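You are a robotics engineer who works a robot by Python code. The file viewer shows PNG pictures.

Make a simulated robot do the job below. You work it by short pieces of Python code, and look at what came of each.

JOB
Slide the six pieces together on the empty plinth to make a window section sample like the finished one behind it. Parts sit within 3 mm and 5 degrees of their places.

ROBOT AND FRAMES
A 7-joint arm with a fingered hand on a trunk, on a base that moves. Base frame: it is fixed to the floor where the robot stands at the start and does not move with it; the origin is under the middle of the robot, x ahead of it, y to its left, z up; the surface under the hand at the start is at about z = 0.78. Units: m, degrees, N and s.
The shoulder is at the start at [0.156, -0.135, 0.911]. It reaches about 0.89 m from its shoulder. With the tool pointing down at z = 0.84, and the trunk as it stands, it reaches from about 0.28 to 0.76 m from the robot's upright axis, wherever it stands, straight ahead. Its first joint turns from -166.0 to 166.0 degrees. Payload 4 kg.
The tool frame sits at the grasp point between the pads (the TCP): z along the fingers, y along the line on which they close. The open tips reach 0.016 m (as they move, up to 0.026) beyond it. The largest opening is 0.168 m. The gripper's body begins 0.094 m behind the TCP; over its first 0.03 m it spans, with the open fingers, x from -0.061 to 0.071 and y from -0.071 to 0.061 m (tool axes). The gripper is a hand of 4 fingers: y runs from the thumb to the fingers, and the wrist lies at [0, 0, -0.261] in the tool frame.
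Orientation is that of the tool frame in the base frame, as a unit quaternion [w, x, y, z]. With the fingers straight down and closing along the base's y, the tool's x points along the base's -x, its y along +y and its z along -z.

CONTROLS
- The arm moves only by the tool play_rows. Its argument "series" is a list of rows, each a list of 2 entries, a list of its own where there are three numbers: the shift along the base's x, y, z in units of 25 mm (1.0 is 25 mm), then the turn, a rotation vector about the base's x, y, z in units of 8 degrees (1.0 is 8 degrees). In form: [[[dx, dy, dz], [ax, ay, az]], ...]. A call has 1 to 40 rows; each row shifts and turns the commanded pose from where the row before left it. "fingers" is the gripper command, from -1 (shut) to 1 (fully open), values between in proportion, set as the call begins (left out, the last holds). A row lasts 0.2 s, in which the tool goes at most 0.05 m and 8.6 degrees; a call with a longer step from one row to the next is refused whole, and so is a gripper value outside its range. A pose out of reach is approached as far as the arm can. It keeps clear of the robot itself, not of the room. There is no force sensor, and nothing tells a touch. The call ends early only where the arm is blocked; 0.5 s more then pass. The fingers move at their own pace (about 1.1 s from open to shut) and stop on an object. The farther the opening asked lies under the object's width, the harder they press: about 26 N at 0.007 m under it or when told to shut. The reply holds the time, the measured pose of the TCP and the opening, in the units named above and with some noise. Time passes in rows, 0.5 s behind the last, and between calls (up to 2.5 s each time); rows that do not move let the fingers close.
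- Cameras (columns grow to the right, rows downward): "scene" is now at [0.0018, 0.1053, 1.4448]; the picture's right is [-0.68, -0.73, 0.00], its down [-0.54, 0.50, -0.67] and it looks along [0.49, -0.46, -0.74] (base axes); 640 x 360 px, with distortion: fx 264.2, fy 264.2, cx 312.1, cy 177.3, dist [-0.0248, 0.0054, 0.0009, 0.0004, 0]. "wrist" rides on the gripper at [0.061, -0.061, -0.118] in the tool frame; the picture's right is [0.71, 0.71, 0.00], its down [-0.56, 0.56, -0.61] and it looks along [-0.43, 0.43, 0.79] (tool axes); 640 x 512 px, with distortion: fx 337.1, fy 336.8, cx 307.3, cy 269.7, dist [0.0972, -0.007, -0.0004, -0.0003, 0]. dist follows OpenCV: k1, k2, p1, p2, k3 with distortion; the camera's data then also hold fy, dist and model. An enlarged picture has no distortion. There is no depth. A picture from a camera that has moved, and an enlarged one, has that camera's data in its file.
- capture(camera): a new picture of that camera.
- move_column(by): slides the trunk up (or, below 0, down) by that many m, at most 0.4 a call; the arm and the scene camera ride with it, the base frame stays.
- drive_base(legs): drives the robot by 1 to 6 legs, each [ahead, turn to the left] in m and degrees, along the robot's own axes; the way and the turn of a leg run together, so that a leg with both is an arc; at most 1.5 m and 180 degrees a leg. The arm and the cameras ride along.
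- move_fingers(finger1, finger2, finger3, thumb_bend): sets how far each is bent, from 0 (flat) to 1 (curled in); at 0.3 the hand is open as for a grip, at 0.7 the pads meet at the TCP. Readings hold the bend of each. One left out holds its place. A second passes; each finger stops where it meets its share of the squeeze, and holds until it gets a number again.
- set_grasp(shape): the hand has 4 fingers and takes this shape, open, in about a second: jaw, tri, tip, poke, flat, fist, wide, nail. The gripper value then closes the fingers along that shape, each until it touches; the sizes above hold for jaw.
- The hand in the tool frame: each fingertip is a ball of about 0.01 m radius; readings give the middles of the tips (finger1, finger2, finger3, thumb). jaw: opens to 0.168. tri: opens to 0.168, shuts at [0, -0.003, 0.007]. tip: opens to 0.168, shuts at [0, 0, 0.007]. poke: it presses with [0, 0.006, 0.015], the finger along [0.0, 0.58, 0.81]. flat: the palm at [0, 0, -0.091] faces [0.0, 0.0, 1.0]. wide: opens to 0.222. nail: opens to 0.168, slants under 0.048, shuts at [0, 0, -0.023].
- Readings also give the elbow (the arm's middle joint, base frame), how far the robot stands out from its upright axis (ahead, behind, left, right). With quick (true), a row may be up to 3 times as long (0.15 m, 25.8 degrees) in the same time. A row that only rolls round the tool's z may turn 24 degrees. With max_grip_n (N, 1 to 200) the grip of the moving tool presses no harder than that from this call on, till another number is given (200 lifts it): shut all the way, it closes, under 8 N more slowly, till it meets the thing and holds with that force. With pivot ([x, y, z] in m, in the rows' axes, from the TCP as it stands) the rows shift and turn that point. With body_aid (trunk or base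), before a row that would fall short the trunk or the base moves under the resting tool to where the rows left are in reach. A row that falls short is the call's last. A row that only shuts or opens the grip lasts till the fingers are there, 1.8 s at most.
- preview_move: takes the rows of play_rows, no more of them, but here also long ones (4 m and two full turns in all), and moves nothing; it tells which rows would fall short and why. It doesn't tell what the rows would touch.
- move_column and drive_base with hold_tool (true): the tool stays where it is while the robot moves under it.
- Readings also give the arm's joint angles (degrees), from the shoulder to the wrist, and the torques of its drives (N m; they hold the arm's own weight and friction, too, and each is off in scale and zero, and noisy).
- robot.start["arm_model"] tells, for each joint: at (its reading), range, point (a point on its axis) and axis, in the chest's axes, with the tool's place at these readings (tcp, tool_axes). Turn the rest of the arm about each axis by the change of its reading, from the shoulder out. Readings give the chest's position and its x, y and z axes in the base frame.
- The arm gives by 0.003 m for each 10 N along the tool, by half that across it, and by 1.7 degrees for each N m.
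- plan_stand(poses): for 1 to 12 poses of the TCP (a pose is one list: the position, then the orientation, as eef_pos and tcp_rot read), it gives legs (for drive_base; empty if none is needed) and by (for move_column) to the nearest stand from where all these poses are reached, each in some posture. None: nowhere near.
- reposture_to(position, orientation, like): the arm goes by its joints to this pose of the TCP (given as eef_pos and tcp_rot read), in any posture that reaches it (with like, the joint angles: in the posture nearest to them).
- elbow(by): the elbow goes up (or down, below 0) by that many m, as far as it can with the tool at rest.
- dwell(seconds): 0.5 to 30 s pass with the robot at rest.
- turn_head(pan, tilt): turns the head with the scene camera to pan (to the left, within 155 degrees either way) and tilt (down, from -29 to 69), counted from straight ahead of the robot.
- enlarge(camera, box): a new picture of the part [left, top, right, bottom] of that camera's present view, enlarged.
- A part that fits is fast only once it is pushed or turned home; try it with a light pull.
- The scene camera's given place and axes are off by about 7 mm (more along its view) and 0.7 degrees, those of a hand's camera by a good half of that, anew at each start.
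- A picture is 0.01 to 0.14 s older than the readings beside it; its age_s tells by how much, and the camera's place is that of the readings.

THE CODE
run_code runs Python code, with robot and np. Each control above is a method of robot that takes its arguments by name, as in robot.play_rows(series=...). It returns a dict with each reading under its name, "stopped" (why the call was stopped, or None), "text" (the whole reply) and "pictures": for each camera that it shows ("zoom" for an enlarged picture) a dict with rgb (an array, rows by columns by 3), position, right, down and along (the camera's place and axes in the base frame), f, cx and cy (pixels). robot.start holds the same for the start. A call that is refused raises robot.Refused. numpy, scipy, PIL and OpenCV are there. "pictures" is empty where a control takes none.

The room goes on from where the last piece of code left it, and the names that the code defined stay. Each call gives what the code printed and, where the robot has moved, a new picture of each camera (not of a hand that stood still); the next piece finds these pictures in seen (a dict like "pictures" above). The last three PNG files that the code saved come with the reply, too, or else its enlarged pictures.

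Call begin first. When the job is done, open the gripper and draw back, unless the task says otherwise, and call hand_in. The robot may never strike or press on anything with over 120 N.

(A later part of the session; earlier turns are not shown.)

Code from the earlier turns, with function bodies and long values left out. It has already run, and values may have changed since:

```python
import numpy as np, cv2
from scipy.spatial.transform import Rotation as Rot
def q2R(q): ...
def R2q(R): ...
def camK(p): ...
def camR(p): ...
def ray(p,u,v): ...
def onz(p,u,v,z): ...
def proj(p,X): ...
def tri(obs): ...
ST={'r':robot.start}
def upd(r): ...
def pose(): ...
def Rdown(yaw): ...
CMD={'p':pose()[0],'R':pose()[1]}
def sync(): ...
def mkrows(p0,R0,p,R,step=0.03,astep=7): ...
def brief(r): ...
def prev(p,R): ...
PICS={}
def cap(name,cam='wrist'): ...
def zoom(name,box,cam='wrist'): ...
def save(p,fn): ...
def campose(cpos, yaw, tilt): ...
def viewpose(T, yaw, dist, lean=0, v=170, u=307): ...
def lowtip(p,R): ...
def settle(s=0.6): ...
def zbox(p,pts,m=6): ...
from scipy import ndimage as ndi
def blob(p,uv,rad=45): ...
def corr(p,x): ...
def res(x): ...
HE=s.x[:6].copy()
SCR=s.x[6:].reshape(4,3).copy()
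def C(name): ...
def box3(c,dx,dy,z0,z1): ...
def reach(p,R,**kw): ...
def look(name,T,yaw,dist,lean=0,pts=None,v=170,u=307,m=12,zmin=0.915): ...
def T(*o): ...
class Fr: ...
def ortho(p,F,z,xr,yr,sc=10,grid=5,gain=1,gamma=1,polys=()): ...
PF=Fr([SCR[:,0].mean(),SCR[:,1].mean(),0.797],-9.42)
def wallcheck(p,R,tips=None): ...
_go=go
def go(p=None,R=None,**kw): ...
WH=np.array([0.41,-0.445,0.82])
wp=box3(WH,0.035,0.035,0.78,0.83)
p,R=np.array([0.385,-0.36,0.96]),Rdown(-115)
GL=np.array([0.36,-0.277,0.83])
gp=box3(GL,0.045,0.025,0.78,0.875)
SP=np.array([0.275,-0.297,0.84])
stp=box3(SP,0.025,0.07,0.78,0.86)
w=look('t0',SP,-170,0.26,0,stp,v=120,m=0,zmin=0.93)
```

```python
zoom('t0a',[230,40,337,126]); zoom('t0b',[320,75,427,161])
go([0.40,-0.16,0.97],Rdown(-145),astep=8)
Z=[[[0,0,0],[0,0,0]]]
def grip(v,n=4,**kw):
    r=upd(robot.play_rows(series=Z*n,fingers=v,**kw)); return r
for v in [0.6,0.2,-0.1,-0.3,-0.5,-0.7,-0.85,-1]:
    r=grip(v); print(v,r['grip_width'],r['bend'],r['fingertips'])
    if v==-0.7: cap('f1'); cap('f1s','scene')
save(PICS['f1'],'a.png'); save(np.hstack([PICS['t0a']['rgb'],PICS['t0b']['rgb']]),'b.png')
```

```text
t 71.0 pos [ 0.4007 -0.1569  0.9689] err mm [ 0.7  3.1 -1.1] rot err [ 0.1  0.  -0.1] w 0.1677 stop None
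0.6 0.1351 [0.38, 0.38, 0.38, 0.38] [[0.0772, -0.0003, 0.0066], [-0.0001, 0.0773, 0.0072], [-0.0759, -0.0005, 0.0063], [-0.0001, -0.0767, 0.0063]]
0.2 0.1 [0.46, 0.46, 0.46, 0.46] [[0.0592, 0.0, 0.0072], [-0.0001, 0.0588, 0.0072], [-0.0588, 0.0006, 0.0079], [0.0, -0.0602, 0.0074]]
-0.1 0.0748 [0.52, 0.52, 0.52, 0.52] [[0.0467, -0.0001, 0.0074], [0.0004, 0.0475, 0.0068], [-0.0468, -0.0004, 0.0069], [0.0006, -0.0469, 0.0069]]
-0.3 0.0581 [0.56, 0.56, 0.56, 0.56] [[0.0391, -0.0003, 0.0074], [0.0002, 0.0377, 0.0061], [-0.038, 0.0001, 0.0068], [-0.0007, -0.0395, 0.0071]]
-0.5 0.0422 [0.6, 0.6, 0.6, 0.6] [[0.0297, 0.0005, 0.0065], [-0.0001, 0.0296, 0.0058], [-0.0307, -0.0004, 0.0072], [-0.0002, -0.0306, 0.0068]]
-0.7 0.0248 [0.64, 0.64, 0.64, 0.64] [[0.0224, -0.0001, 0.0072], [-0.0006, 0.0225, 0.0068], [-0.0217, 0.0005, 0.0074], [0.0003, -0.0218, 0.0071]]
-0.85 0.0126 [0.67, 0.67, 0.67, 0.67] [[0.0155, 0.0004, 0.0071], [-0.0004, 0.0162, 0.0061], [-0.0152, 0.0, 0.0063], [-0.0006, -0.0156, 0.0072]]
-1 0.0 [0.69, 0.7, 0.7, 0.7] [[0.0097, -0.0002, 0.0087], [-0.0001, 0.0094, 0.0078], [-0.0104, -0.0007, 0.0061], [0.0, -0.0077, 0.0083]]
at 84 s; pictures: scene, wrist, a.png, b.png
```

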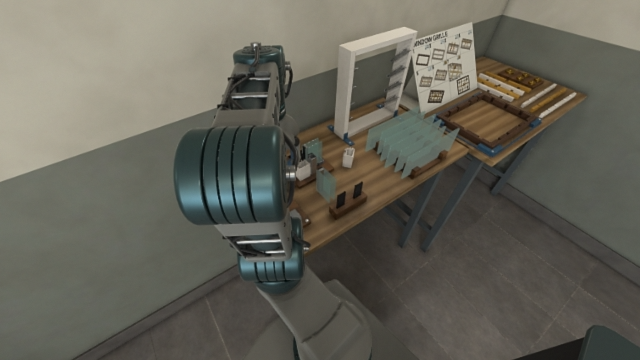

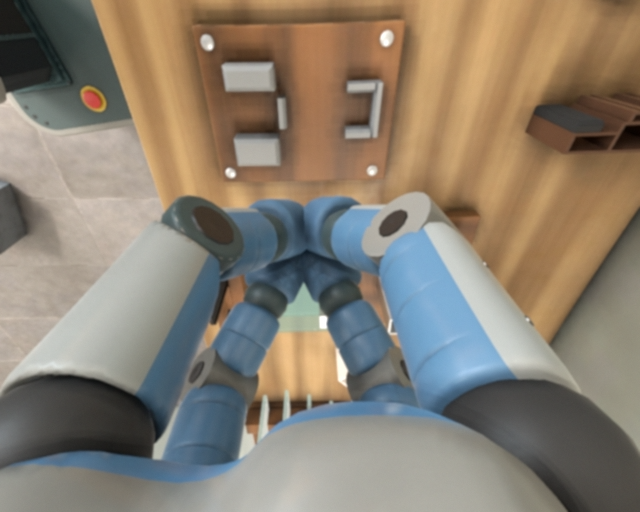

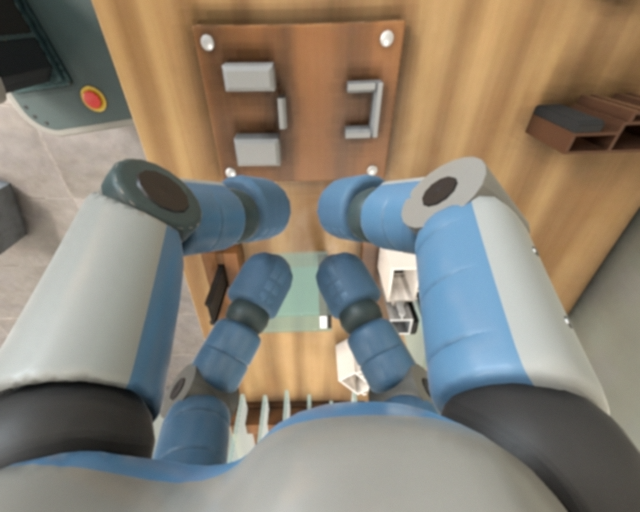

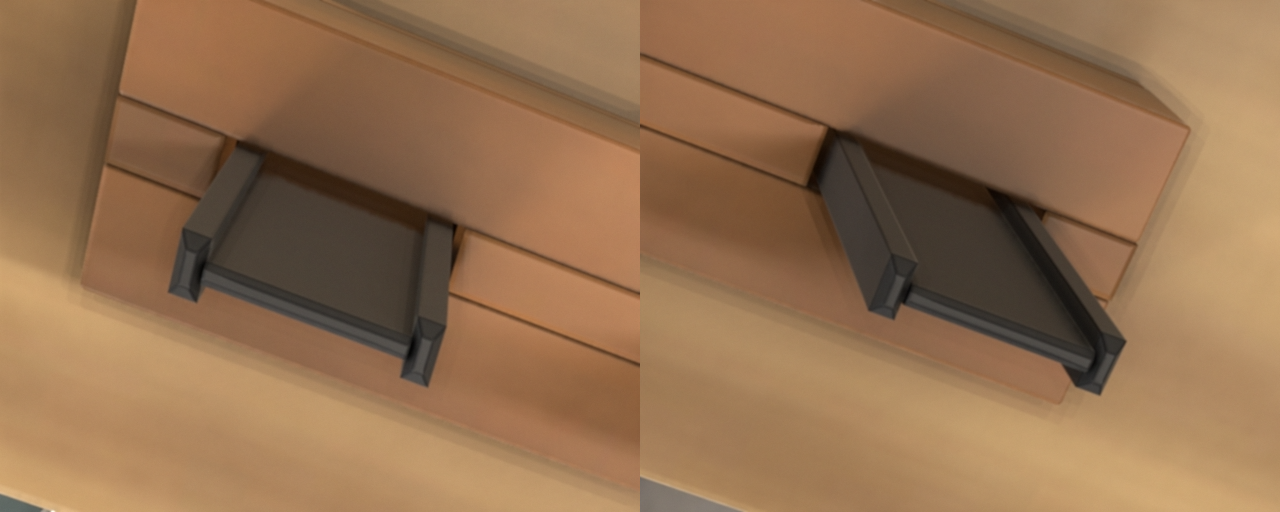

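```python
zoom('f1p',zbox(PICS['f1'],SCR,12))
r=grip(0.0)
print('peg white top corners',T(('c2z',347,152),('c4z',383,240),('c9z',312,340)))
print('plinth corners',T(('c2z',609,363),('c4z',455,515),('c7z',357,-3),('c9z',35,205)),T(('c3z',590,281),('c4z',603,159),('c7z',74,175),('c8z',51,338),('c9z',218,491)))
a=ortho(C('c4z'),PF,14,(-75,75),(-58,58),sc=6,grid=10); b=ortho(C('c7z'),PF,14,(-75,75),(-58,58),sc=6,grid=10)
save(np.hstack([a,b]),'a.png')
print('brown top',T(('b0r',91,407),('b1r',157,210),('b2r',385,92)),T(('b0r',539,411),('b1r',339,475),('b2r',155,331)),T(('b0r',551,286),('b1r',424,441),('b2r',226,404)))
print('brown bot',T(('b1r',211,89),('b2r',402,70)),T(('b0r',111,150),('b1r',293,54)))
print('bead top',T(('b0d',170,341),('b1d',209,243),('b2d',395,206)),T(('b0d',327,429),('b1d',195,384),('b2d',246,236)),T(('b0d',245,150),('b1d',362,250),('b2d',413,344)))
print('bead bot',T(('b1d',184,90),('b2d',338,39)))
```

```text
peg white top corners (array([ 0.372 , -0.1591,  0.7884]), [[14.1, 18.6], [5.6, -27.5], [-0.7, -7.3]])
plinth corners (array([ 0.3349, -0.0753,  0.7966]), [[-2.6, 2.6], [-4.0, -1.3], [-6.8, -7.5], [1.4, -1.4]]) (array([ 0.3168, -0.1825,  0.7944]), [[1.5, 0.0], [-0.8, 3.0], [-4.1, -2.0], [0.4, 1.3], [2.8, -3.5]])
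brown top (array([ 0.577 , -0.1944,  0.8342]), [[0.0, 1.7], [0.8, -1.2], [-0.3, 0.5]]) (array([ 0.6429, -0.2068,  0.8352]), [[-4.2, 1.0], [1.9, -1.4], [-3.1, 1.3]]) (array([ 0.6464, -0.1871,  0.8351]), [[-3.3, 1.3], [2.3, -0.7], [-2.1, 0.2]])
brown bot (array([ 0.5771, -0.1935,  0.7818]), [[-0.4, -0.3], [-0.2, 0.5]]) (array([ 0.5816, -0.1745,  0.7814]), [[0.1, 0.8], [0.5, -0.4]])
bead top (array([ 0.5936, -0.1056,  0.8523]), [[-0.8, 7.4], [7.5, -1.9], [-0.9, -2.0]]) (array([ 0.6097, -0.1182,  0.8523]), [[0.1, 8.9], [7.1, -3.1], [-0.5, -1.2]]) (array([ 0.6063, -0.0891,  0.8531]), [[-2.1, 8.5], [9.1, -1.3], [-1.6, -2.7]])
bead bot (array([ 0.5931, -0.1056,  0.7851]), [[-1.2, -1.1], [-0.7, 1.6]])
at 86 s; pictures: scene, wrist, a.png
```

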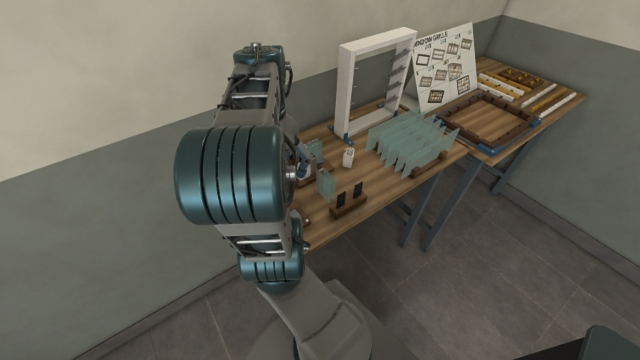

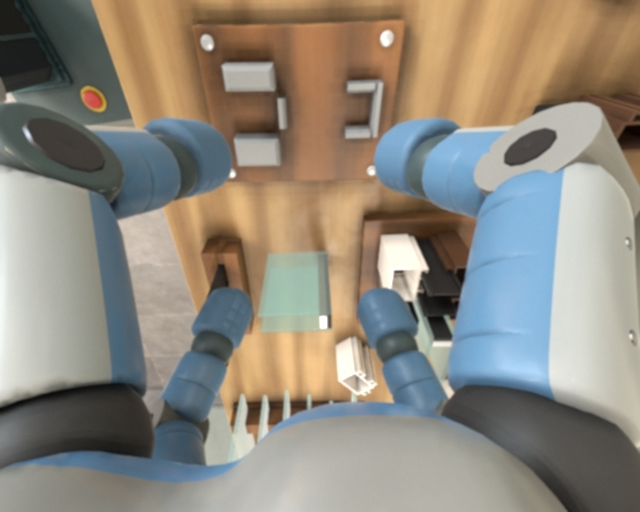

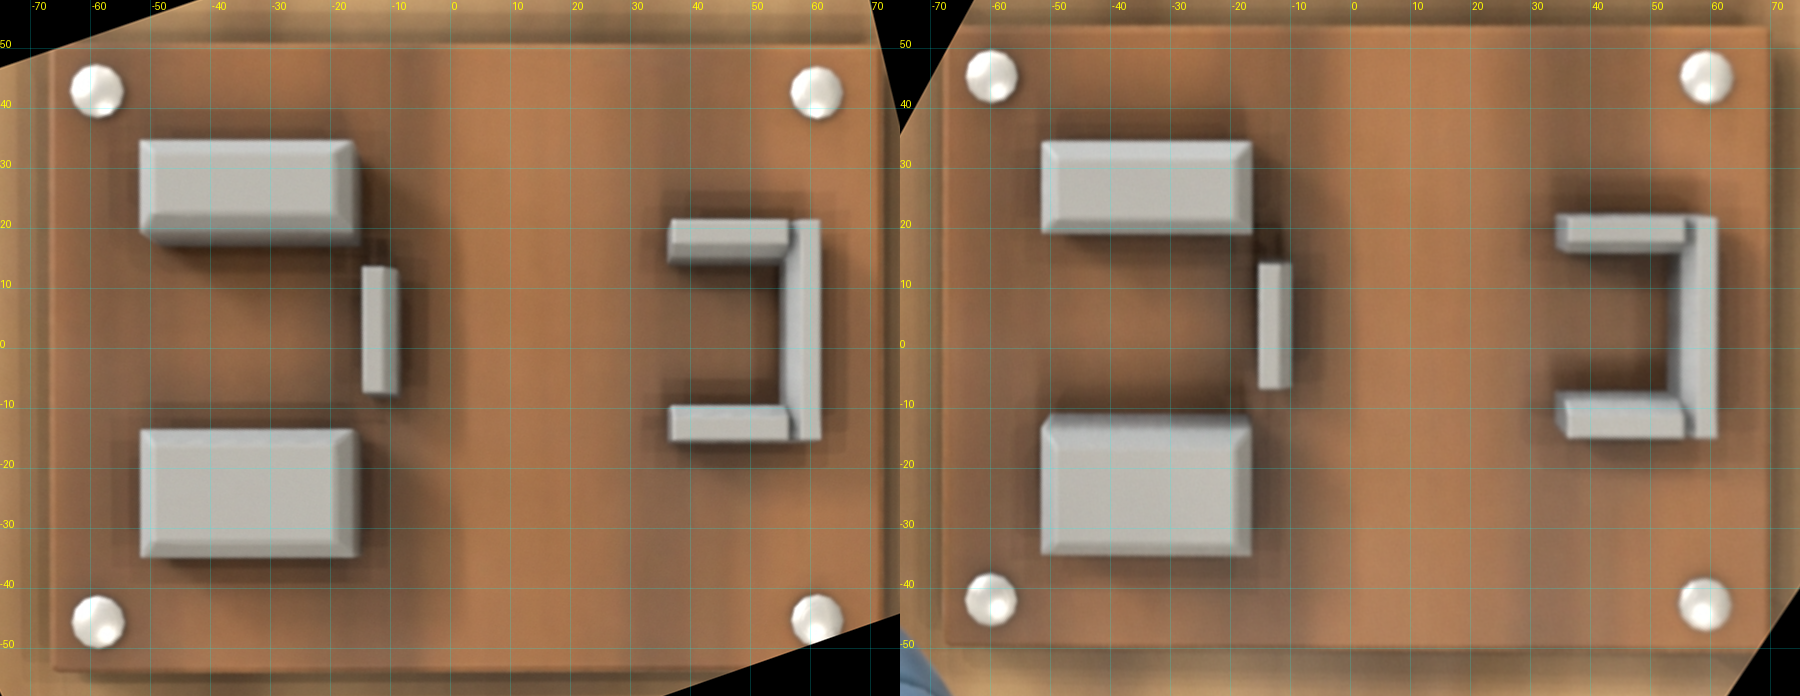

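```python
# brown: local x from chamber toward nose, local +y = back wall
a0=np.array([0.6429,-0.2068]);a1=np.array([0.577,-0.1944]); yb=np.degrees(np.arctan2(*(a1-a0)[::-1])); print(yb)
FB=Fr([*a0,0.782],yb)
a=ortho(C('b0r'),FB,53,(-5,72),(-32,5),sc=12,grid=5,gain=1.8)
b=ortho(C('b2r'),FB,53,(-5,72),(-32,5),sc=12,grid=5,gain=1.8)
save(np.hstack([a,b]),'a.png')
c0=onz(C('h1z'),190,291,0.835); c1=onz(C('h1z'),239,457,0.835); yw=np.degrees(np.arctan2(*(c1-c0)[1::-1])); print(c0,yw)
FW=Fr([c0[0],c0[1],0.782],yw)
a=ortho(C('h1z'),FW,53,(-5,55),(-5,40),sc=12,grid=5,gamma=3)
b=ortho(C('z5'),FW,53,(-5,55),(-5,40),sc=12,grid=5,gamma=3)
save(np.hstack([a,b]),'b.png')
d0=np.array([0.5936,-0.1056]); d1=np.array([0.6097,-0.1182]); yd=np.degrees(np.arctan2(*(d1-d0)[::-1])); print(yd)
FD=Fr([*d0,0.782],yd)
a=ortho(C('b0d'),FD,70,(-10,25),(-5,32),sc=14,grid=5); b=ortho(C('b2d'),FD,70,(-10,25),(-5,32),sc=14,grid=5)
print('strip',T(('t0a',188,268),('l0s',254,189),('g0g',213,434)),T(('t0a',423,352),('l0s',275,286),('g0g',281,449)))
print('strip2',T(('t0b',252,288),('l0s',303,422),('g0g',388,477)),T(('t0b',464,366),('l0s',320,492),('g0g',453,489)))
print('holder top',T(('t0z',147,41),('l0s',362,50),('g0g',183,264)),T(('t0z',576,213),('l0s',412,423),('g0g',479,339)))
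print('glass top',T(('l0z',172,355),('g0g',281,366),('l0s',447,234)),T(('l0z',562,318),('g0g',376,207)))
s0=T(('t0a',188,268),('l0s',254,189),('g0g',213,434))[0]; s1_=T(('t0a',423,352),('l0s',275,286),('g0g',281,449))[0]
FS=Fr([*((s0+s1_)/2)[:2],0.782],np.degrees(np.arctan2(*(s0-s1_)[1::-1]))-90); print(FS.o,FS.yaw)
c=ortho(C('t0a'),FS,(s0[2]-0.782)*1000-1,(-17.5,17.5),(-18.5,18.5),sc=14,grid=5,gain=2)
save(np.hstack([a,b,c]),'c.png')
```

```text
169.3436032066576
[ 0.3855 -0.4419  0.835 ] -59.54577857485663
-38.04704253182608
strip (array([ 0.2904, -0.261 ,  0.8699]), [[-14.8, 3.3], [0.1, 1.9], [3.2, -1.7]]) (array([ 0.2869, -0.2846,  0.8706]), [[-13.7, 3.8], [0.7, 2.1], [2.6, -1.4]])
strip2 (array([ 0.2809, -0.3229,  0.8729]), [[-16.4, 3.1], [0.6, 3.7], [2.3, -1.8]]) (array([ 0.277 , -0.3471,  0.8722]), [[-14.3, 1.0], [0.1, 4.3], [1.4, -1.9]])
holder top (array([ 0.3104, -0.2497,  0.8115]), [[-4.3, 0.5], [-0.4, 1.3], [2.3, -1.1]]) (array([ 0.2914, -0.367 ,  0.8132]), [[-4.5, -0.4], [-0.7, 2.0], [2.1, -0.8]])
glass top (array([ 0.3325, -0.2739,  0.8785]), [[-2.3, -8.6], [8.9, 3.9], [-0.5, -6.8]]) (array([ 0.3971, -0.2816,  0.8768]), [[-0.1, -1.4], [0.8, 0.3]])
[ 0.2886 -0.2728  0.782 ] -8.452132280755293
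at 86 s; pictures: a.png, b.png, c.png
```

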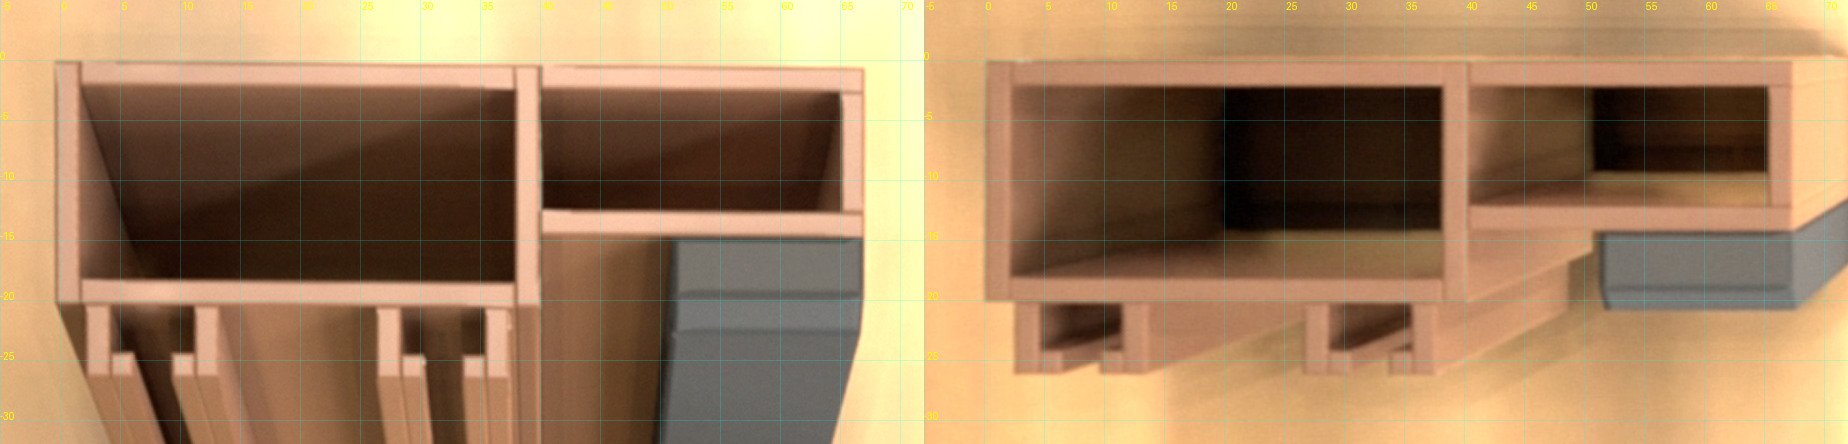

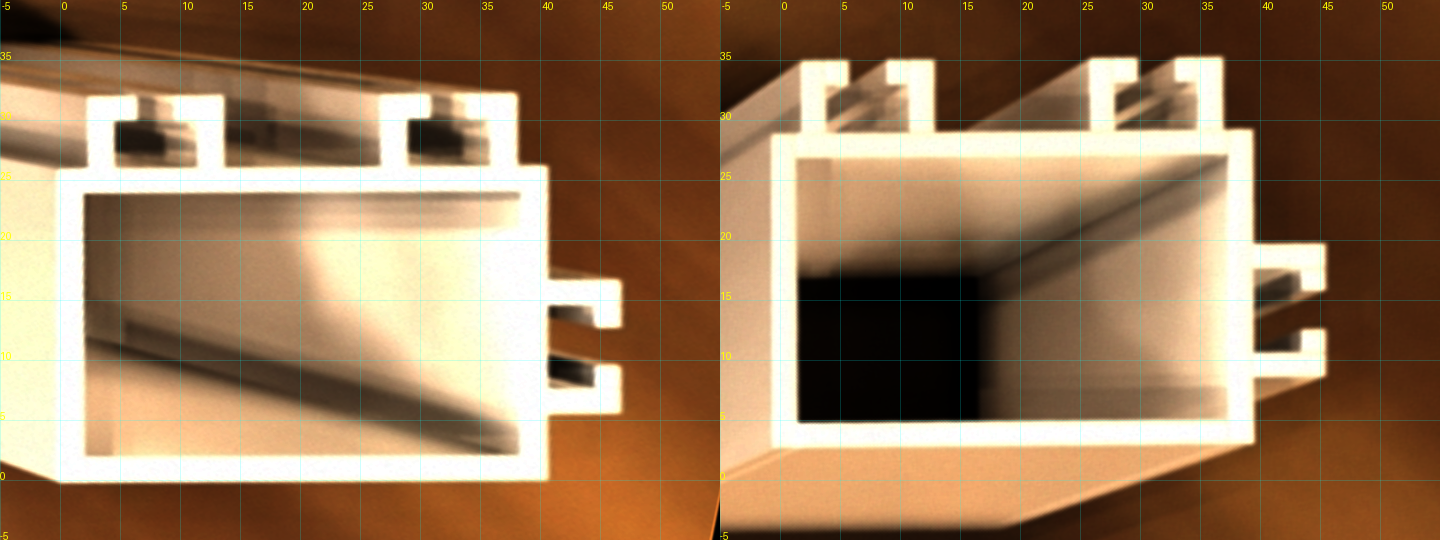

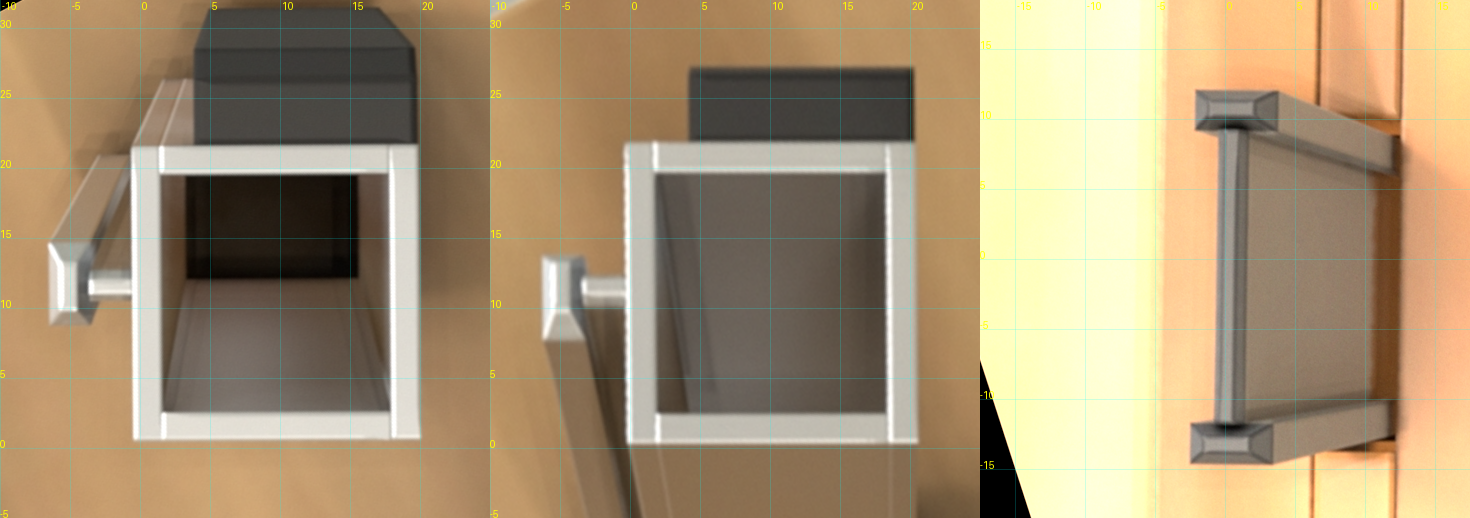

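```python
src=r'''
def loop(poly,z): return [((*poly[i],z),(*poly[(i+1)%len(poly)],z)) for i in range(len(poly))]
def rect(x0,x1,y0,y1): return [(x0,y0),(x1,y0),(x1,y1),(x0,y1)]
def verts(poly,z0,z1): return [((*p,z0),(*p,z1)) for p in poly]
def prism(poly,z0,z1): return loop(poly,z0)+loop(poly,z1)+verts(poly,z0,z1)
def slotpoly(c,y0,s):  # slot on wall y0, standing out toward s*y ; runs from c-5.5 to c+5.5
    return [(c-5.5,y0),(c-5.5,y0+6*s),(c-1.5,y0+6*s),(c-1.5,y0+4*s),(c-3.5,y0+4*s),(c-3.5,y0),(c+3.5,y0),(c+3.5,y0+4*s),(c+1.5,y0+4*s),(c+1.5,y0+6*s),(c+5.5,y0+6*s),(c+5.5,y0)]
def slotbox(c,y0,s,h):
    o=[]
    for a,b,d0,d1 in [(-5.5,-3.5,0,6),(3.5,5.5,0,6),(-3.5,-1.5,4,6),(1.5,3.5,4,6)]:
        ys=sorted([y0+d0*s,y0+d1*s]); o.append((c+a,c+b,ys[0],ys[1],0,h))
    return o
def tube(x0,x1,y0,y1,h,t=2): return [(x0,x0+t,y0,y1,0,h),(x1-t,x1,y0,y1,0,h),(x0,x1,y0,y0+t,0,h),(x0,x1,y1-t,y1,0,h)]
# part frames: origin on the bottom face; shells: middle of the main chamber
def m_brown(g):
    h=g['hs']
    out=[(-20,10),(-20,-10)]+slotpoly(-12,-10,-1)+slotpoly(12,-10,-1)+[(20,-10),(20,-4),(47,-4),(47,10)]
    E=prism(out,0,h)+loop(rect(-18,18,-8,8),h)+loop(rect(20,45,-2,8),h)
    gk=[(31,-4),(31,-10),(47,-10),(47,-4)]
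    E+=loop(gk,0)[:3]+verts(gk[1:3],3,h-4)+[((31,-4,h),(31,-8,h)),((47,-4,h),(47,-8,h))]
    B=tube(-20,20,-10,10,h)+tube(18,47,-4,10,h)+slotbox(-12,-10,-1,h)+slotbox(12,-10,-1,h)+[(31,47,-10,-4,0,h-1)]
    return E,B
def m_white(g):
    h=g['hs']; ys=g.get('ysl',-2)
    s3=[(b,a) for a,b in slotpoly(ys,20,1)]
    out=[(-20,-13),(20,-13)]+s3+[(20,13)]+slotpoly(12,13,1)[::-1]+slotpoly(-12,13,1)[::-1]+[(-20,13)]
    E=prism(out,0,h)+loop(rect(-18,18,-11,11),h)
    B=tube(-20,20,-13,13,h)+slotbox(-12,13,1,h)+slotbox(12,13,1,h)+[(c,d,a,b,e,f) for a,b,c,d,e,f in slotbox(ys,20,1,h)]
    return E,B
def m_strip(g):
    h=g['ht']; w=g['wt']/2; c=g['ct']; E=[];B=[]
    for s in (-1,1):
        y0,y1=sorted([s*w,s*(w-3)]); r=rect(-3,3,y0,y1)
        E+=prism(r,c,h-c); B.append((-3,3,y0,y1,c*0.7,h-c*0.7))
    E+=[((a,-w+3,z),(a,w-3,z)) for a in(-1,1) for z in (c*0.6,h-c*0.6)]
    B.append((-1,1,-w,w,c*0.5,h-c*0.5))
    return E,B
def m_bead(g):
    h=g['hb']; a=g['ab']/2; b=g['bb']/2; c=g['ct']
    E=prism(rect(-a,a,-b,b),0,h)+loop(rect(-a+2,a-2,-b+2,b-2),h)+prism(rect(-a-6,-a-3,-3,3),c,h-c)
    gk=[(a-16,b),(a-16,b+6),(a,b+6),(a,b)]
    E+=verts(gk[1:3],4,h-4)+[((a-16,b,h),(a-16,b+4,h)),((a,b,h),(a,b+4,h))]
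    B=tube(-a,a,-b,b,h)+[(-a-6,-a-3,-3,3,c,h-c),(-a-3,-a,-1,1,c,h-c),(a-16,a,b,b+6,1,h-1)]
    return E,B
def m_glass(g):
    h=g['hg']; a=g['lg']/2; b=g['tg']/2
    E=prism(rect(-a,a,-b,-b+4),0,h)+prism(rect(-a,a,b-4,b),0,h)
    B=[(-a,a,-b,-b+4,0,h),(-a,a,b-4,b,0,h),(-a,-a+10,-b,b,0,h)]
    return E,B
def m_plinth(g):
    E=loop(rect(-g['pa'],g['pa'],-g['pb'],g['pb']),0); B=[(-g['pa'],g['pa'],-g['pb'],g['pb'],-g['pt'],0)]
    for cy,hw in ((g['ybr'],g['wbr']),(g['ywh'],g['wwh'])):
        r=rect(g['xp']-g['lp'],g['xp']+g['lp'],cy-hw,cy+hw)
        E+=prism(r,0,g['hp']); B.append((r[0][0],r[1][0],cy-hw,cy+hw,0,g['hp'])); B.append((r[0][0]+2,r[1][0]-2,cy-hw+2,cy+hw-2,0,g['hp']+2))
    r=rect(g['sx0'],g['sx1'],g['sy0'],g['sy1']); E+=prism(r,0,g['sh']); B.append((g['sx0'],g['sx1'],g['sy0'],g['sy1'],0,g['sh']))
    x0,x1,x2,y0,y1,y2,y3,h=[g[k] for k in('cx0','cx1','cx2','cy0','cy1','cy2','cy3','ch')]
    out=[(x0,y0),(x2,y0),(x2,y3),(x0,y3),(x0,y2),(x1,y2),(x1,y1),(x0,y1)]
    E+=loop(out,0)+loop(out,h)[:3]; B+=[(x0,x2,y0,y1,0,h),(x0,x2,y2,y3,0,h),(x1,x2,y0,y3,0,h)]
    return E,B
MODELS=dict(brown=m_brown,white=m_white,strip=m_strip,bead=m_bead,glass=m_glass,plinth=m_plinth)
def ppose(g,n):  # pose keys n.x n.y n.z (mm, base) n.a (yaw) n.rx n.ry (tilt, about local axes through local point (0,0,n.pz))
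    if n+'.par' in g: R0,t0=ppose(g,g[n+'.par'])
    else: R0,t0=np.eye(3),np.zeros(3)
    R=(Rot.from_euler('z',g[n+'.a'],degrees=True)*Rot.from_rotvec([g.get(n+'.rx',0),g.get(n+'.ry',0),0],degrees=True)).as_matrix()
    t=np.array([g[n+'.x'],g[n+'.y'],g[n+'.z']])
    return R0@R,t0+R0@t
def kind(n): return n.rstrip('0123456789_')
def stopof(name):
    p=PICS[name]; return 's%d'%(abs(hash(tuple(np.round(np.r_[p['position'],p['along'],p['right']],4))))%10**7)
def iswrist(name): return PICS[name]['position'][2]<1.3 or PICS[name]['position'][0]>0.15
def cam(g,name):
    p=PICS[name]; Rc=camR(p); t=np.array(p['position'])*1000
    pre='he' if iswrist(name) else 'se'
    t=t+Rc@np.array([g.get(pre+'.%d'%i,0) for i in range(3)]); Rc=Rc@Rot.from_rotvec([g.get(pre+'.%d'%i,0) for i in (3,4,5)],degrees=True).as_matrix()
    s=stopof(name)
    t=t+np.array([g.get(s+'.%d'%i,0) for i in range(3)]); Rc=Rot.from_rotvec([g.get(s+'.%d'%i,0) for i in (3,4,5)],degrees=True).as_matrix()@Rc
    return Rc,t
def camp(g,name):
    q=dict(PICS[name]); R,t=cam(g,name); q['position']=t/1000; q['right'],q['down'],q['along']=R.T; return q
def pj(p,Rc,t,X):
    Xc=(X-t)@Rc; x=Xc[:,0]/Xc[:,2];y=Xc[:,1]/Xc[:,2]
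    if 'dist' in p:
        d=p['dist']; r2=x*x+y*y;k=1+d[0]*r2+d[1]*r2*r2
        x,y=x*k+2*d[2]*x*y+d[3]*(r2+2*x*x), y*k+d[2]*(r2+2*y*y)+2*d[3]*x*y
    return np.c_[p['f']*x+p['cx'],p.get('fy',p['f'])*y+p['cy']]
def geom(g,parts):
    o={}
    for n in parts:
        E,B=MODELS[kind(n)](g); R,t=ppose(g,n); o[n]=(np.array(E,float)@R.T+t,np.array(B,float),R,t)
    return o
def visible(X,c,G,eps=0.12):
    vis=np.ones(len(X),bool)
    for E,B,R,t in G.values():
        P=(X-t)@R; D=(c-t)@R-P; D[np.abs(D)<1e-9]=1e-9
        lo=B[:,0::2]+eps; hi=B[:,1::2]-eps
        t0=(lo[None]-P[:,None])/D[:,None]; t1=(hi[None]-P[:,None])/D[:,None]
        tn=np.minimum(t0,t1).max(2); tf=np.maximum(t0,t1).min(2)
        vis&=~((tn<tf)&(tf>0)&(tn<1)).any(1)
    return vis
def fingermask(name):
    p=PICS[name]
    if 'mask' not in p:
        im=p['rgb'].astype(int); m=(im[...,2]>im[...,0]+22)&(im[...,2]>im[...,1]+6)
        m=ndi.binary_opening(m,iterations=2); m=ndi.binary_dilation(m,iterations=7); p['mask']=m
    return p['mask']
def samples(g,name,parts,G,ds=5):
    p=PICS[name]; Rc,t=cam(g,name); out=[]
    for n in parts:
        E=G[n][0]; a=pj(p,Rc,t,E[:,0]); b=pj(p,Rc,t,E[:,1]); L=np.linalg.norm(b-a,axis=1)
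        idx=[];ts=[]
        for i,l in enumerate(L):
            if l<7 or l>5000: continue
            k=max(1,int((l-6)/ds)); idx+=[i]*k; ts+=list((3+(np.arange(k)+0.5)/k*(l-6))/l)
        idx=np.array(idx,int);ts=np.array(ts)
        if not len(idx): continue
        X=E[idx,0]+(E[idx,1]-E[idx,0])*ts[:,None]; uv=pj(p,Rc,t,X)
        tg=(b-a)[idx]/L[idx,None]; H,W=p['rgb'].shape[:2]
        ok=(uv[:,0]>4)&(uv[:,0]<W-5)&(uv[:,1]>4)&(uv[:,1]<H-5)
        ok[ok]&=visible(X[ok],t,G); ok[ok]&=~fingermask(name)[uv[ok,1].astype(int),uv[ok,0].astype(int)]
        out.append((n,idx[ok],ts[ok],uv[ok],tg[ok]))
    return out
def measure(name,uv,tg,rad,thr=1.5):
    p=PICS[name]
    if 'lin' not in p: p['lin']=ndi.gaussian_filter((p['rgb'].astype('f')/255)**0.8*255,(0.7,0.7,0))
    nr=np.c_[-tg[:,1],tg[:,0]]; s=np.arange(-rad-1.5,rad+1.51,0.5); prof=0
    for k in(-2,-1,0,1,2):
        q=uv[:,None]+nr[:,None]*s[None,:,None]+tg[:,None]*k
        prof=prof+cv2.remap(p['lin'],q[...,0].astype('f'),q[...,1].astype('f'),cv2.INTER_LINEAR,borderMode=cv2.BORDER_REPLICATE)/5
    gr=np.linalg.norm(prof[:,2:]-prof[:,:-2],axis=2)/1.732; s=s[1:-1]
    pk=(gr[:,1:-1]>=gr[:,:-2])&(gr[:,1:-1]>gr[:,2:])
    sc=np.sqrt(gr[:,1:-1])*pk*np.exp(-0.5*(s[1:-1]/(0.7*rad))**2)*(gr[:,1:-1]>thr)
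    j=sc.argmax(1)+1; i=np.arange(len(j)); a,b,c=gr[i,j-1],gr[i,j],gr[i,j+1]
    off=s[j]+0.25*(a-c)/np.minimum(a-2*b+c,-1e-6)
    return sc.max(1)>0,uv+nr*off[:,None],nr,np.minimum(1,b/8)**0.5
def fit(g,views,free,rads=(10,6,4,3),occ=(),pts=(),verbose=True,prior0=None,ds=5):
    """views: {picture:[parts]} ; free: {key:sigma}"""
    g=dict(g); keys=list(free); sig=np.array([free[k] for k in keys],float)
    x=np.array([g.get(k,0.) for k in keys],float); x0=x.copy()
    for i,k in enumerate(keys):
        if k[0]=='s' and k[1].isdigit(): x0[i]=0
        if prior0 and k in prior0: x0[i]=prior0[k]
    parts=sorted({n for v in views.values() for n in v})
    for rad in rads:
        g.update(zip(keys,x)); G=geom(g,sorted(set(parts)|set(occ))); M=[]
        for name,pl in views.items():
            for n,idx,ts,uv,tg in samples(g,name,pl,G,ds):
                if len(idx)==0: continue
                ok,m,nr,w=measure(name,uv,tg,rad); M.append((name,n,idx[ok],ts[ok],m[ok],nr[ok],w[ok]))
        def rs(x):
            g.update(zip(keys,x)); G=geom(g,parts); cs={n:cam(g,n) for n in views}; o=[]
            for name,n,idx,ts,m,nr,w in M:
                E=G[n][0]; X=E[idx,0]+(E[idx,1]-E[idx,0])*ts[:,None]
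                o.append(((pj(PICS[name],*cs[name],X)-m)*nr).sum(1))
            for name,n,xl,u,v in pts:
                R,t=ppose(g,n); o.append((pj(PICS[name],*cam(g,name),(R@np.array(xl,float)+t)[None])[0]-[u,v]))
            return np.concatenate(o)
        w0=np.concatenate([m[6] for m in M]+[np.full(2*len(pts),4.)])
        r=rs(x); J=np.array([(rs(x+np.eye(len(x))[i]*0.01)-r)/0.01 for i in range(len(x))]).T; xs=x.copy()
        for it in range(8):
            rr=r+J@(x-xs); W=(w0/2.5)**2/(1+(rr/(0.25*rad))**2)
            if len(pts): W[-2*len(pts):]=1/(1+(rr[-2*len(pts):]/4)**2)
            Hh=J.T@(J*W[:,None])+np.diag(1/sig**2); x=x-np.linalg.solve(Hh,J.T@(W*rr)+(x-x0)/sig**2)
    r=rs(x); g.update(zip(keys,map(float,x))); sd=np.sqrt(np.diag(np.linalg.inv(Hh)))
    if verbose:
        print('n',len(r),'med|r| %.2f'%np.median(np.abs(r)),' '.join('%s=%.2f(%.2f)'%(k,v,e) for k,v,e in zip(keys,x,sd) if not(k[0]=='s' and k[1].isdigit())))
    return g
def stopfree(views,st=0.7,sr=0.12):
    return {stopof(n)+'.%d'%i:(st if i<3 else sr) for n in views for i in range(6)}
def posefree(n,t=5,a=5,z=None,tilt=None):
    f={n+'.x':t,n+'.y':t,n+'.a':a}
    if z: f[n+'.z']=z
    if tilt: f[n+'.rx']=tilt; f[n+'.ry']=tilt
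    return f
def overlay(g,name,parts,occ=(),gain=1,gamma=1,sc=1):
    G=geom(g,sorted(set(parts)|set(occ))); im=np.clip(255*(PICS[name]['rgb']/255.*gain)**gamma,0,255).astype(np.uint8)
    if sc!=1: im=cv2.resize(im,None,fx=sc,fy=sc,interpolation=cv2.INTER_CUBIC)
    for n,idx,ts,uv,tg in samples(g,name,parts,G,ds=3):
        for u,v in uv: im[int(round((v+0.5)*sc-0.5)),int(round((u+0.5)*sc-0.5))]=(0,255,0) if kind(n)!='plinth' else (255,0,0)
    return im
'''
open('/workdir/fitlib.py','w').write(src); exec(src)
g=dict(hs=53,ht=80,wt=27,ct=2,hb=70,ab=20.5,bb=21,hg=95,lg=65,tg=26,pa=71,pb=54,pt=12,ybr=27,wbr=7.7,ywh=-24,wwh=10.7,xp=-34,lp=17.7,hp=14,
 sx0=-15,sx1=-11,sy0=-7,sy1=14,sh=10,cx0=36,cx1=55,cx2=61,cy0=-15.3,cy1=-9.7,cy2=16.5,cy3=22,ch=12)
g.update({'plinth.x':PF.o[0]*1000,'plinth.y':PF.o[1]*1000,'plinth.z':795,'plinth.a':PF.yaw})
for i in range(6): g['he.%d'%i]=HE[i]*1000 if i<3 else np.degrees(HE[i])
pv={n:['plinth'] for n in ['c%dz'%i for i in range(10)]+['g0p','f1p']}
import time; t0=time.time()
gk='pa pb ybr wbr ywh wwh xp lp hp sx0 sx1 sy0 sy1 sh cx0 cx1 cx2 cy0 cy1 cy2 cy3 ch'.split()
g=fit(g,pv,{**stopfree(pv),**posefree('plinth',z=3),**{k:3 for k in gk},**{'he.%d'%i:(3 if i<3 else 0.5) for i in range(6)}},rads=(12,8,6,4,3),ds=8)
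print(time.time()-t0)
for n in pv: print(n,np.round([g[stopof(n)+'.%d'%i] for i in range(6)],2))
save(np.vstack([np.hstack([overlay(g,n,['plinth']) for n in row]) for row in (['c0z','c3z'],['c8z','g0p'])]),'a.png')
```

```text
n 4729 med|r| 0.26 plinth.x=397.00(0.31) plinth.y=-140.37(0.30) plinth.a=-9.09(0.28) plinth.z=795.24(1.55) pa=72.26(0.40) pb=54.59(0.30) ybr=26.83(0.16) wbr=7.63(0.06) ywh=-24.09(0.14) wwh=10.64(0.07) xp=-35.53(0.20) lp=17.64(0.11) hp=15.11(0.18) sx0=-16.67(0.12) sx1=-11.27(0.12) sy0=-7.19(0.18) sy1=13.92(0.20) sh=12.00(0.37) cx0=35.44(0.26) cx1=55.03(0.33) cx2=60.31(0.35) cy0=-15.13(0.11) cy1=-9.24(0.15) cy2=16.04(0.17) cy3=21.89(0.15) ch=12.23(0.23) he.0=1.47(0.66) he.1=2.51(0.90) he.2=2.69(1.77) he.3=0.14(0.09) he.4=-0.11(0.16) he.5=0.05(0.25)
1.3576292991638184
c0z [-0.47  0.06 -0.34 -0.03  0.1   0.03]
c1z [ 0.66 -0.09 -0.24 -0.02 -0.09 -0.03]
c2z [ 0.28 -0.09  0.07  0.02 -0.06 -0.06]
c3z [-0.23 -0.16  1.12  0.06  0.04  0.03]
c4z [ 0.03  0.12 -0.16  0.02 -0.01 -0.02]
c5z [ 0.15  0.25 -0.7   0.03  0.02 -0.02]
c6z [-0.42 -0.27 -0.76 -0.02  0.07 -0.03]
c7z [-0.56  0.12 -0.05  0.02  0.11  0.03]
c8z [ 0.5  -0.04  0.33 -0.01 -0.06 -0.01]
c9z [ 0.18  0.49 -0.07  0.09 -0.03  0.04]
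g0p [-0.44 -0.38  0.04 -0.01  0.05  0.09]
f1p [ 0.3  -0.02  0.75 -0.02 -0.07  0.01]
at 86 s; pictures: a.png
```

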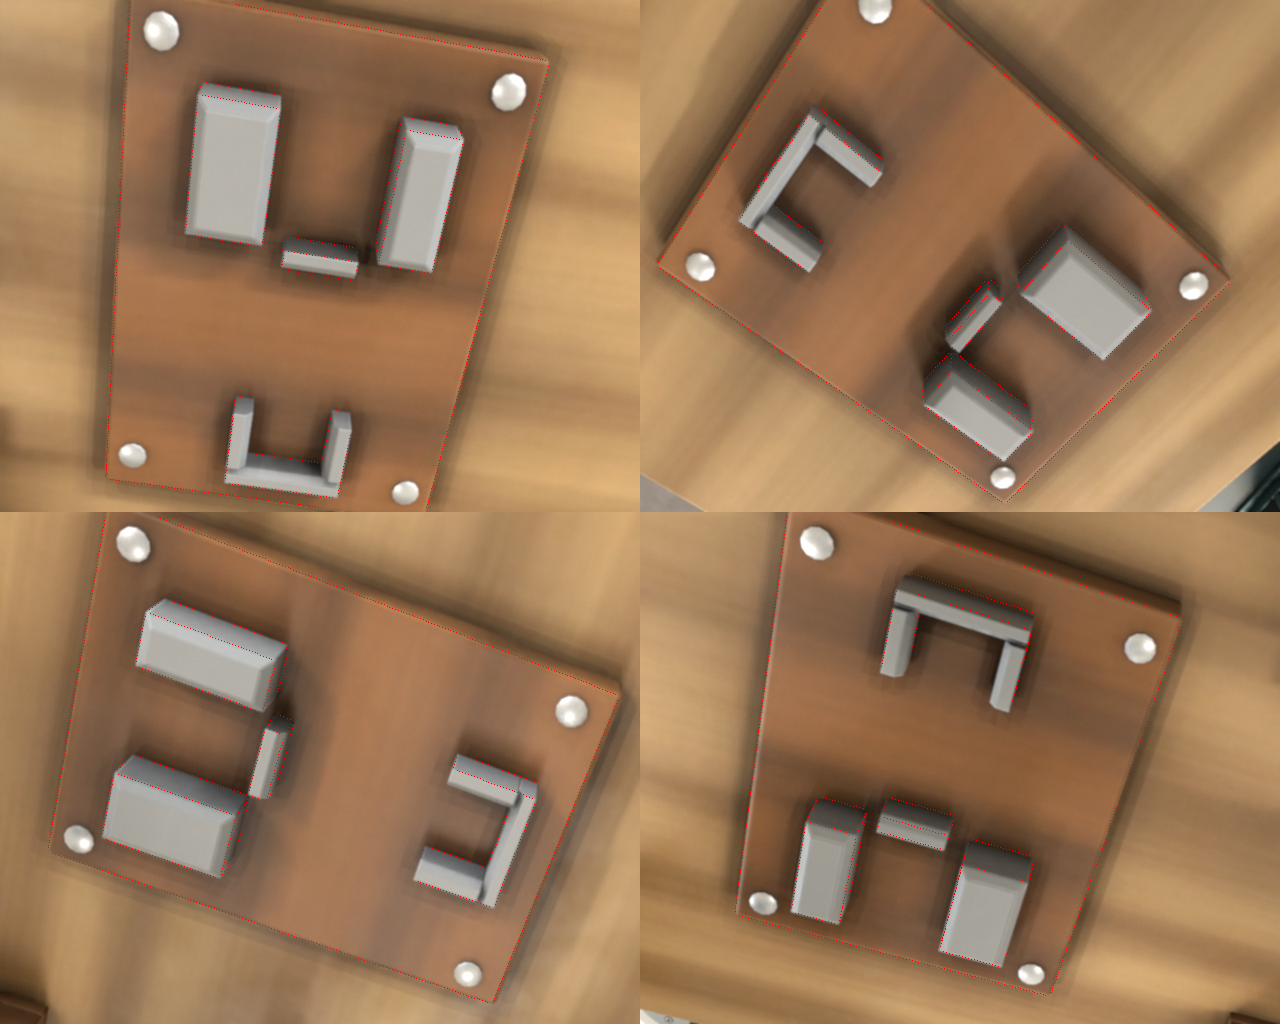

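```python
def setpose(g,n,F,loc,z=782,da=0):
    X=F.w([loc[0],loc[1],0])*1000; g.update({n+'.x':X[0],n+'.y':X[1],n+'.z':z,n+'.a':F.yaw+da})
setpose(g,'brown',FB,(20,-10.2)); setpose(g,'white',FW,(20,13.5)); setpose(g,'bead',FD,(10,11))
setpose(g,'strip1',FS,(0,0),z=788); 
g.update({'strip2.x':279,'strip2.y':-335,'strip2.z':788,'strip2.a':-9,'glass.x':364.5,'glass.y':-277,'glass.z':782,'glass.a':175,'ht':82})
g2=dict(g)
PV=dict(pv)
vb={n:['brown'] for n in['b0r','b1r','b2r']}
vw={n:['white'] for n in['z5','h0z','h1z']}
vd={n:['bead'] for n in['b0d','b1d','b2d']}
g2=fit(g2,vb,{**stopfree(vb),**posefree('brown',z=2),'hs':3},rads=(14,9,6,4,3))
pts=[('z5','white',(-20,-13,53),314,175),('z5','white',(20,-13,53),179,301),('h0z','white',(-20,-13,53),197,233),('h0z','white',(20,-13,53),243,429),('h1z','white',(-20,-13,53),190,291),('h1z','white',(20,-13,53),239,457),('h1z','white',(-20,-13,0),208,142),('h0z','white',(-20,-13,0),215,168),('z5','white',(-20,-13,0),346,91)]
g2=fit(g2,vw,{**stopfree(vw),**posefree('white',z=5)},rads=(8,6,4,3),pts=pts)
g2=fit(g2,vd,{**stopfree(vd),**posefree('bead',z=2),'hb':3,'ab':0.5,'bb':0.5,'ct':0.5},rads=(14,9,6,4,3))
save(np.vstack([np.hstack([overlay(g2,n,v[n]) for n in v]) for v in (vb,vw,vd)]),'a.png')
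```

```text
n 2390 med|r| 0.34 brown.x=625.75(0.46) brown.y=-192.88(0.47) brown.a=169.39(0.08) brown.z=780.56(0.55) hs=55.09(0.25)
n 1598 med|r| 0.44 white.x=407.76(0.50) white.y=-451.62(0.52) white.a=-58.84(0.10) white.z=781.59(0.50)
n 1229 med|r| 0.46 bead.x=608.09(0.48) bead.y=-103.96(0.45) bead.a=-37.67(0.13) bead.z=784.32(1.10) hb=70.05(0.47) ab=20.25(0.07) bb=20.81(0.08) ct=1.63(0.24)
at 86 s; pictures: a.png
```

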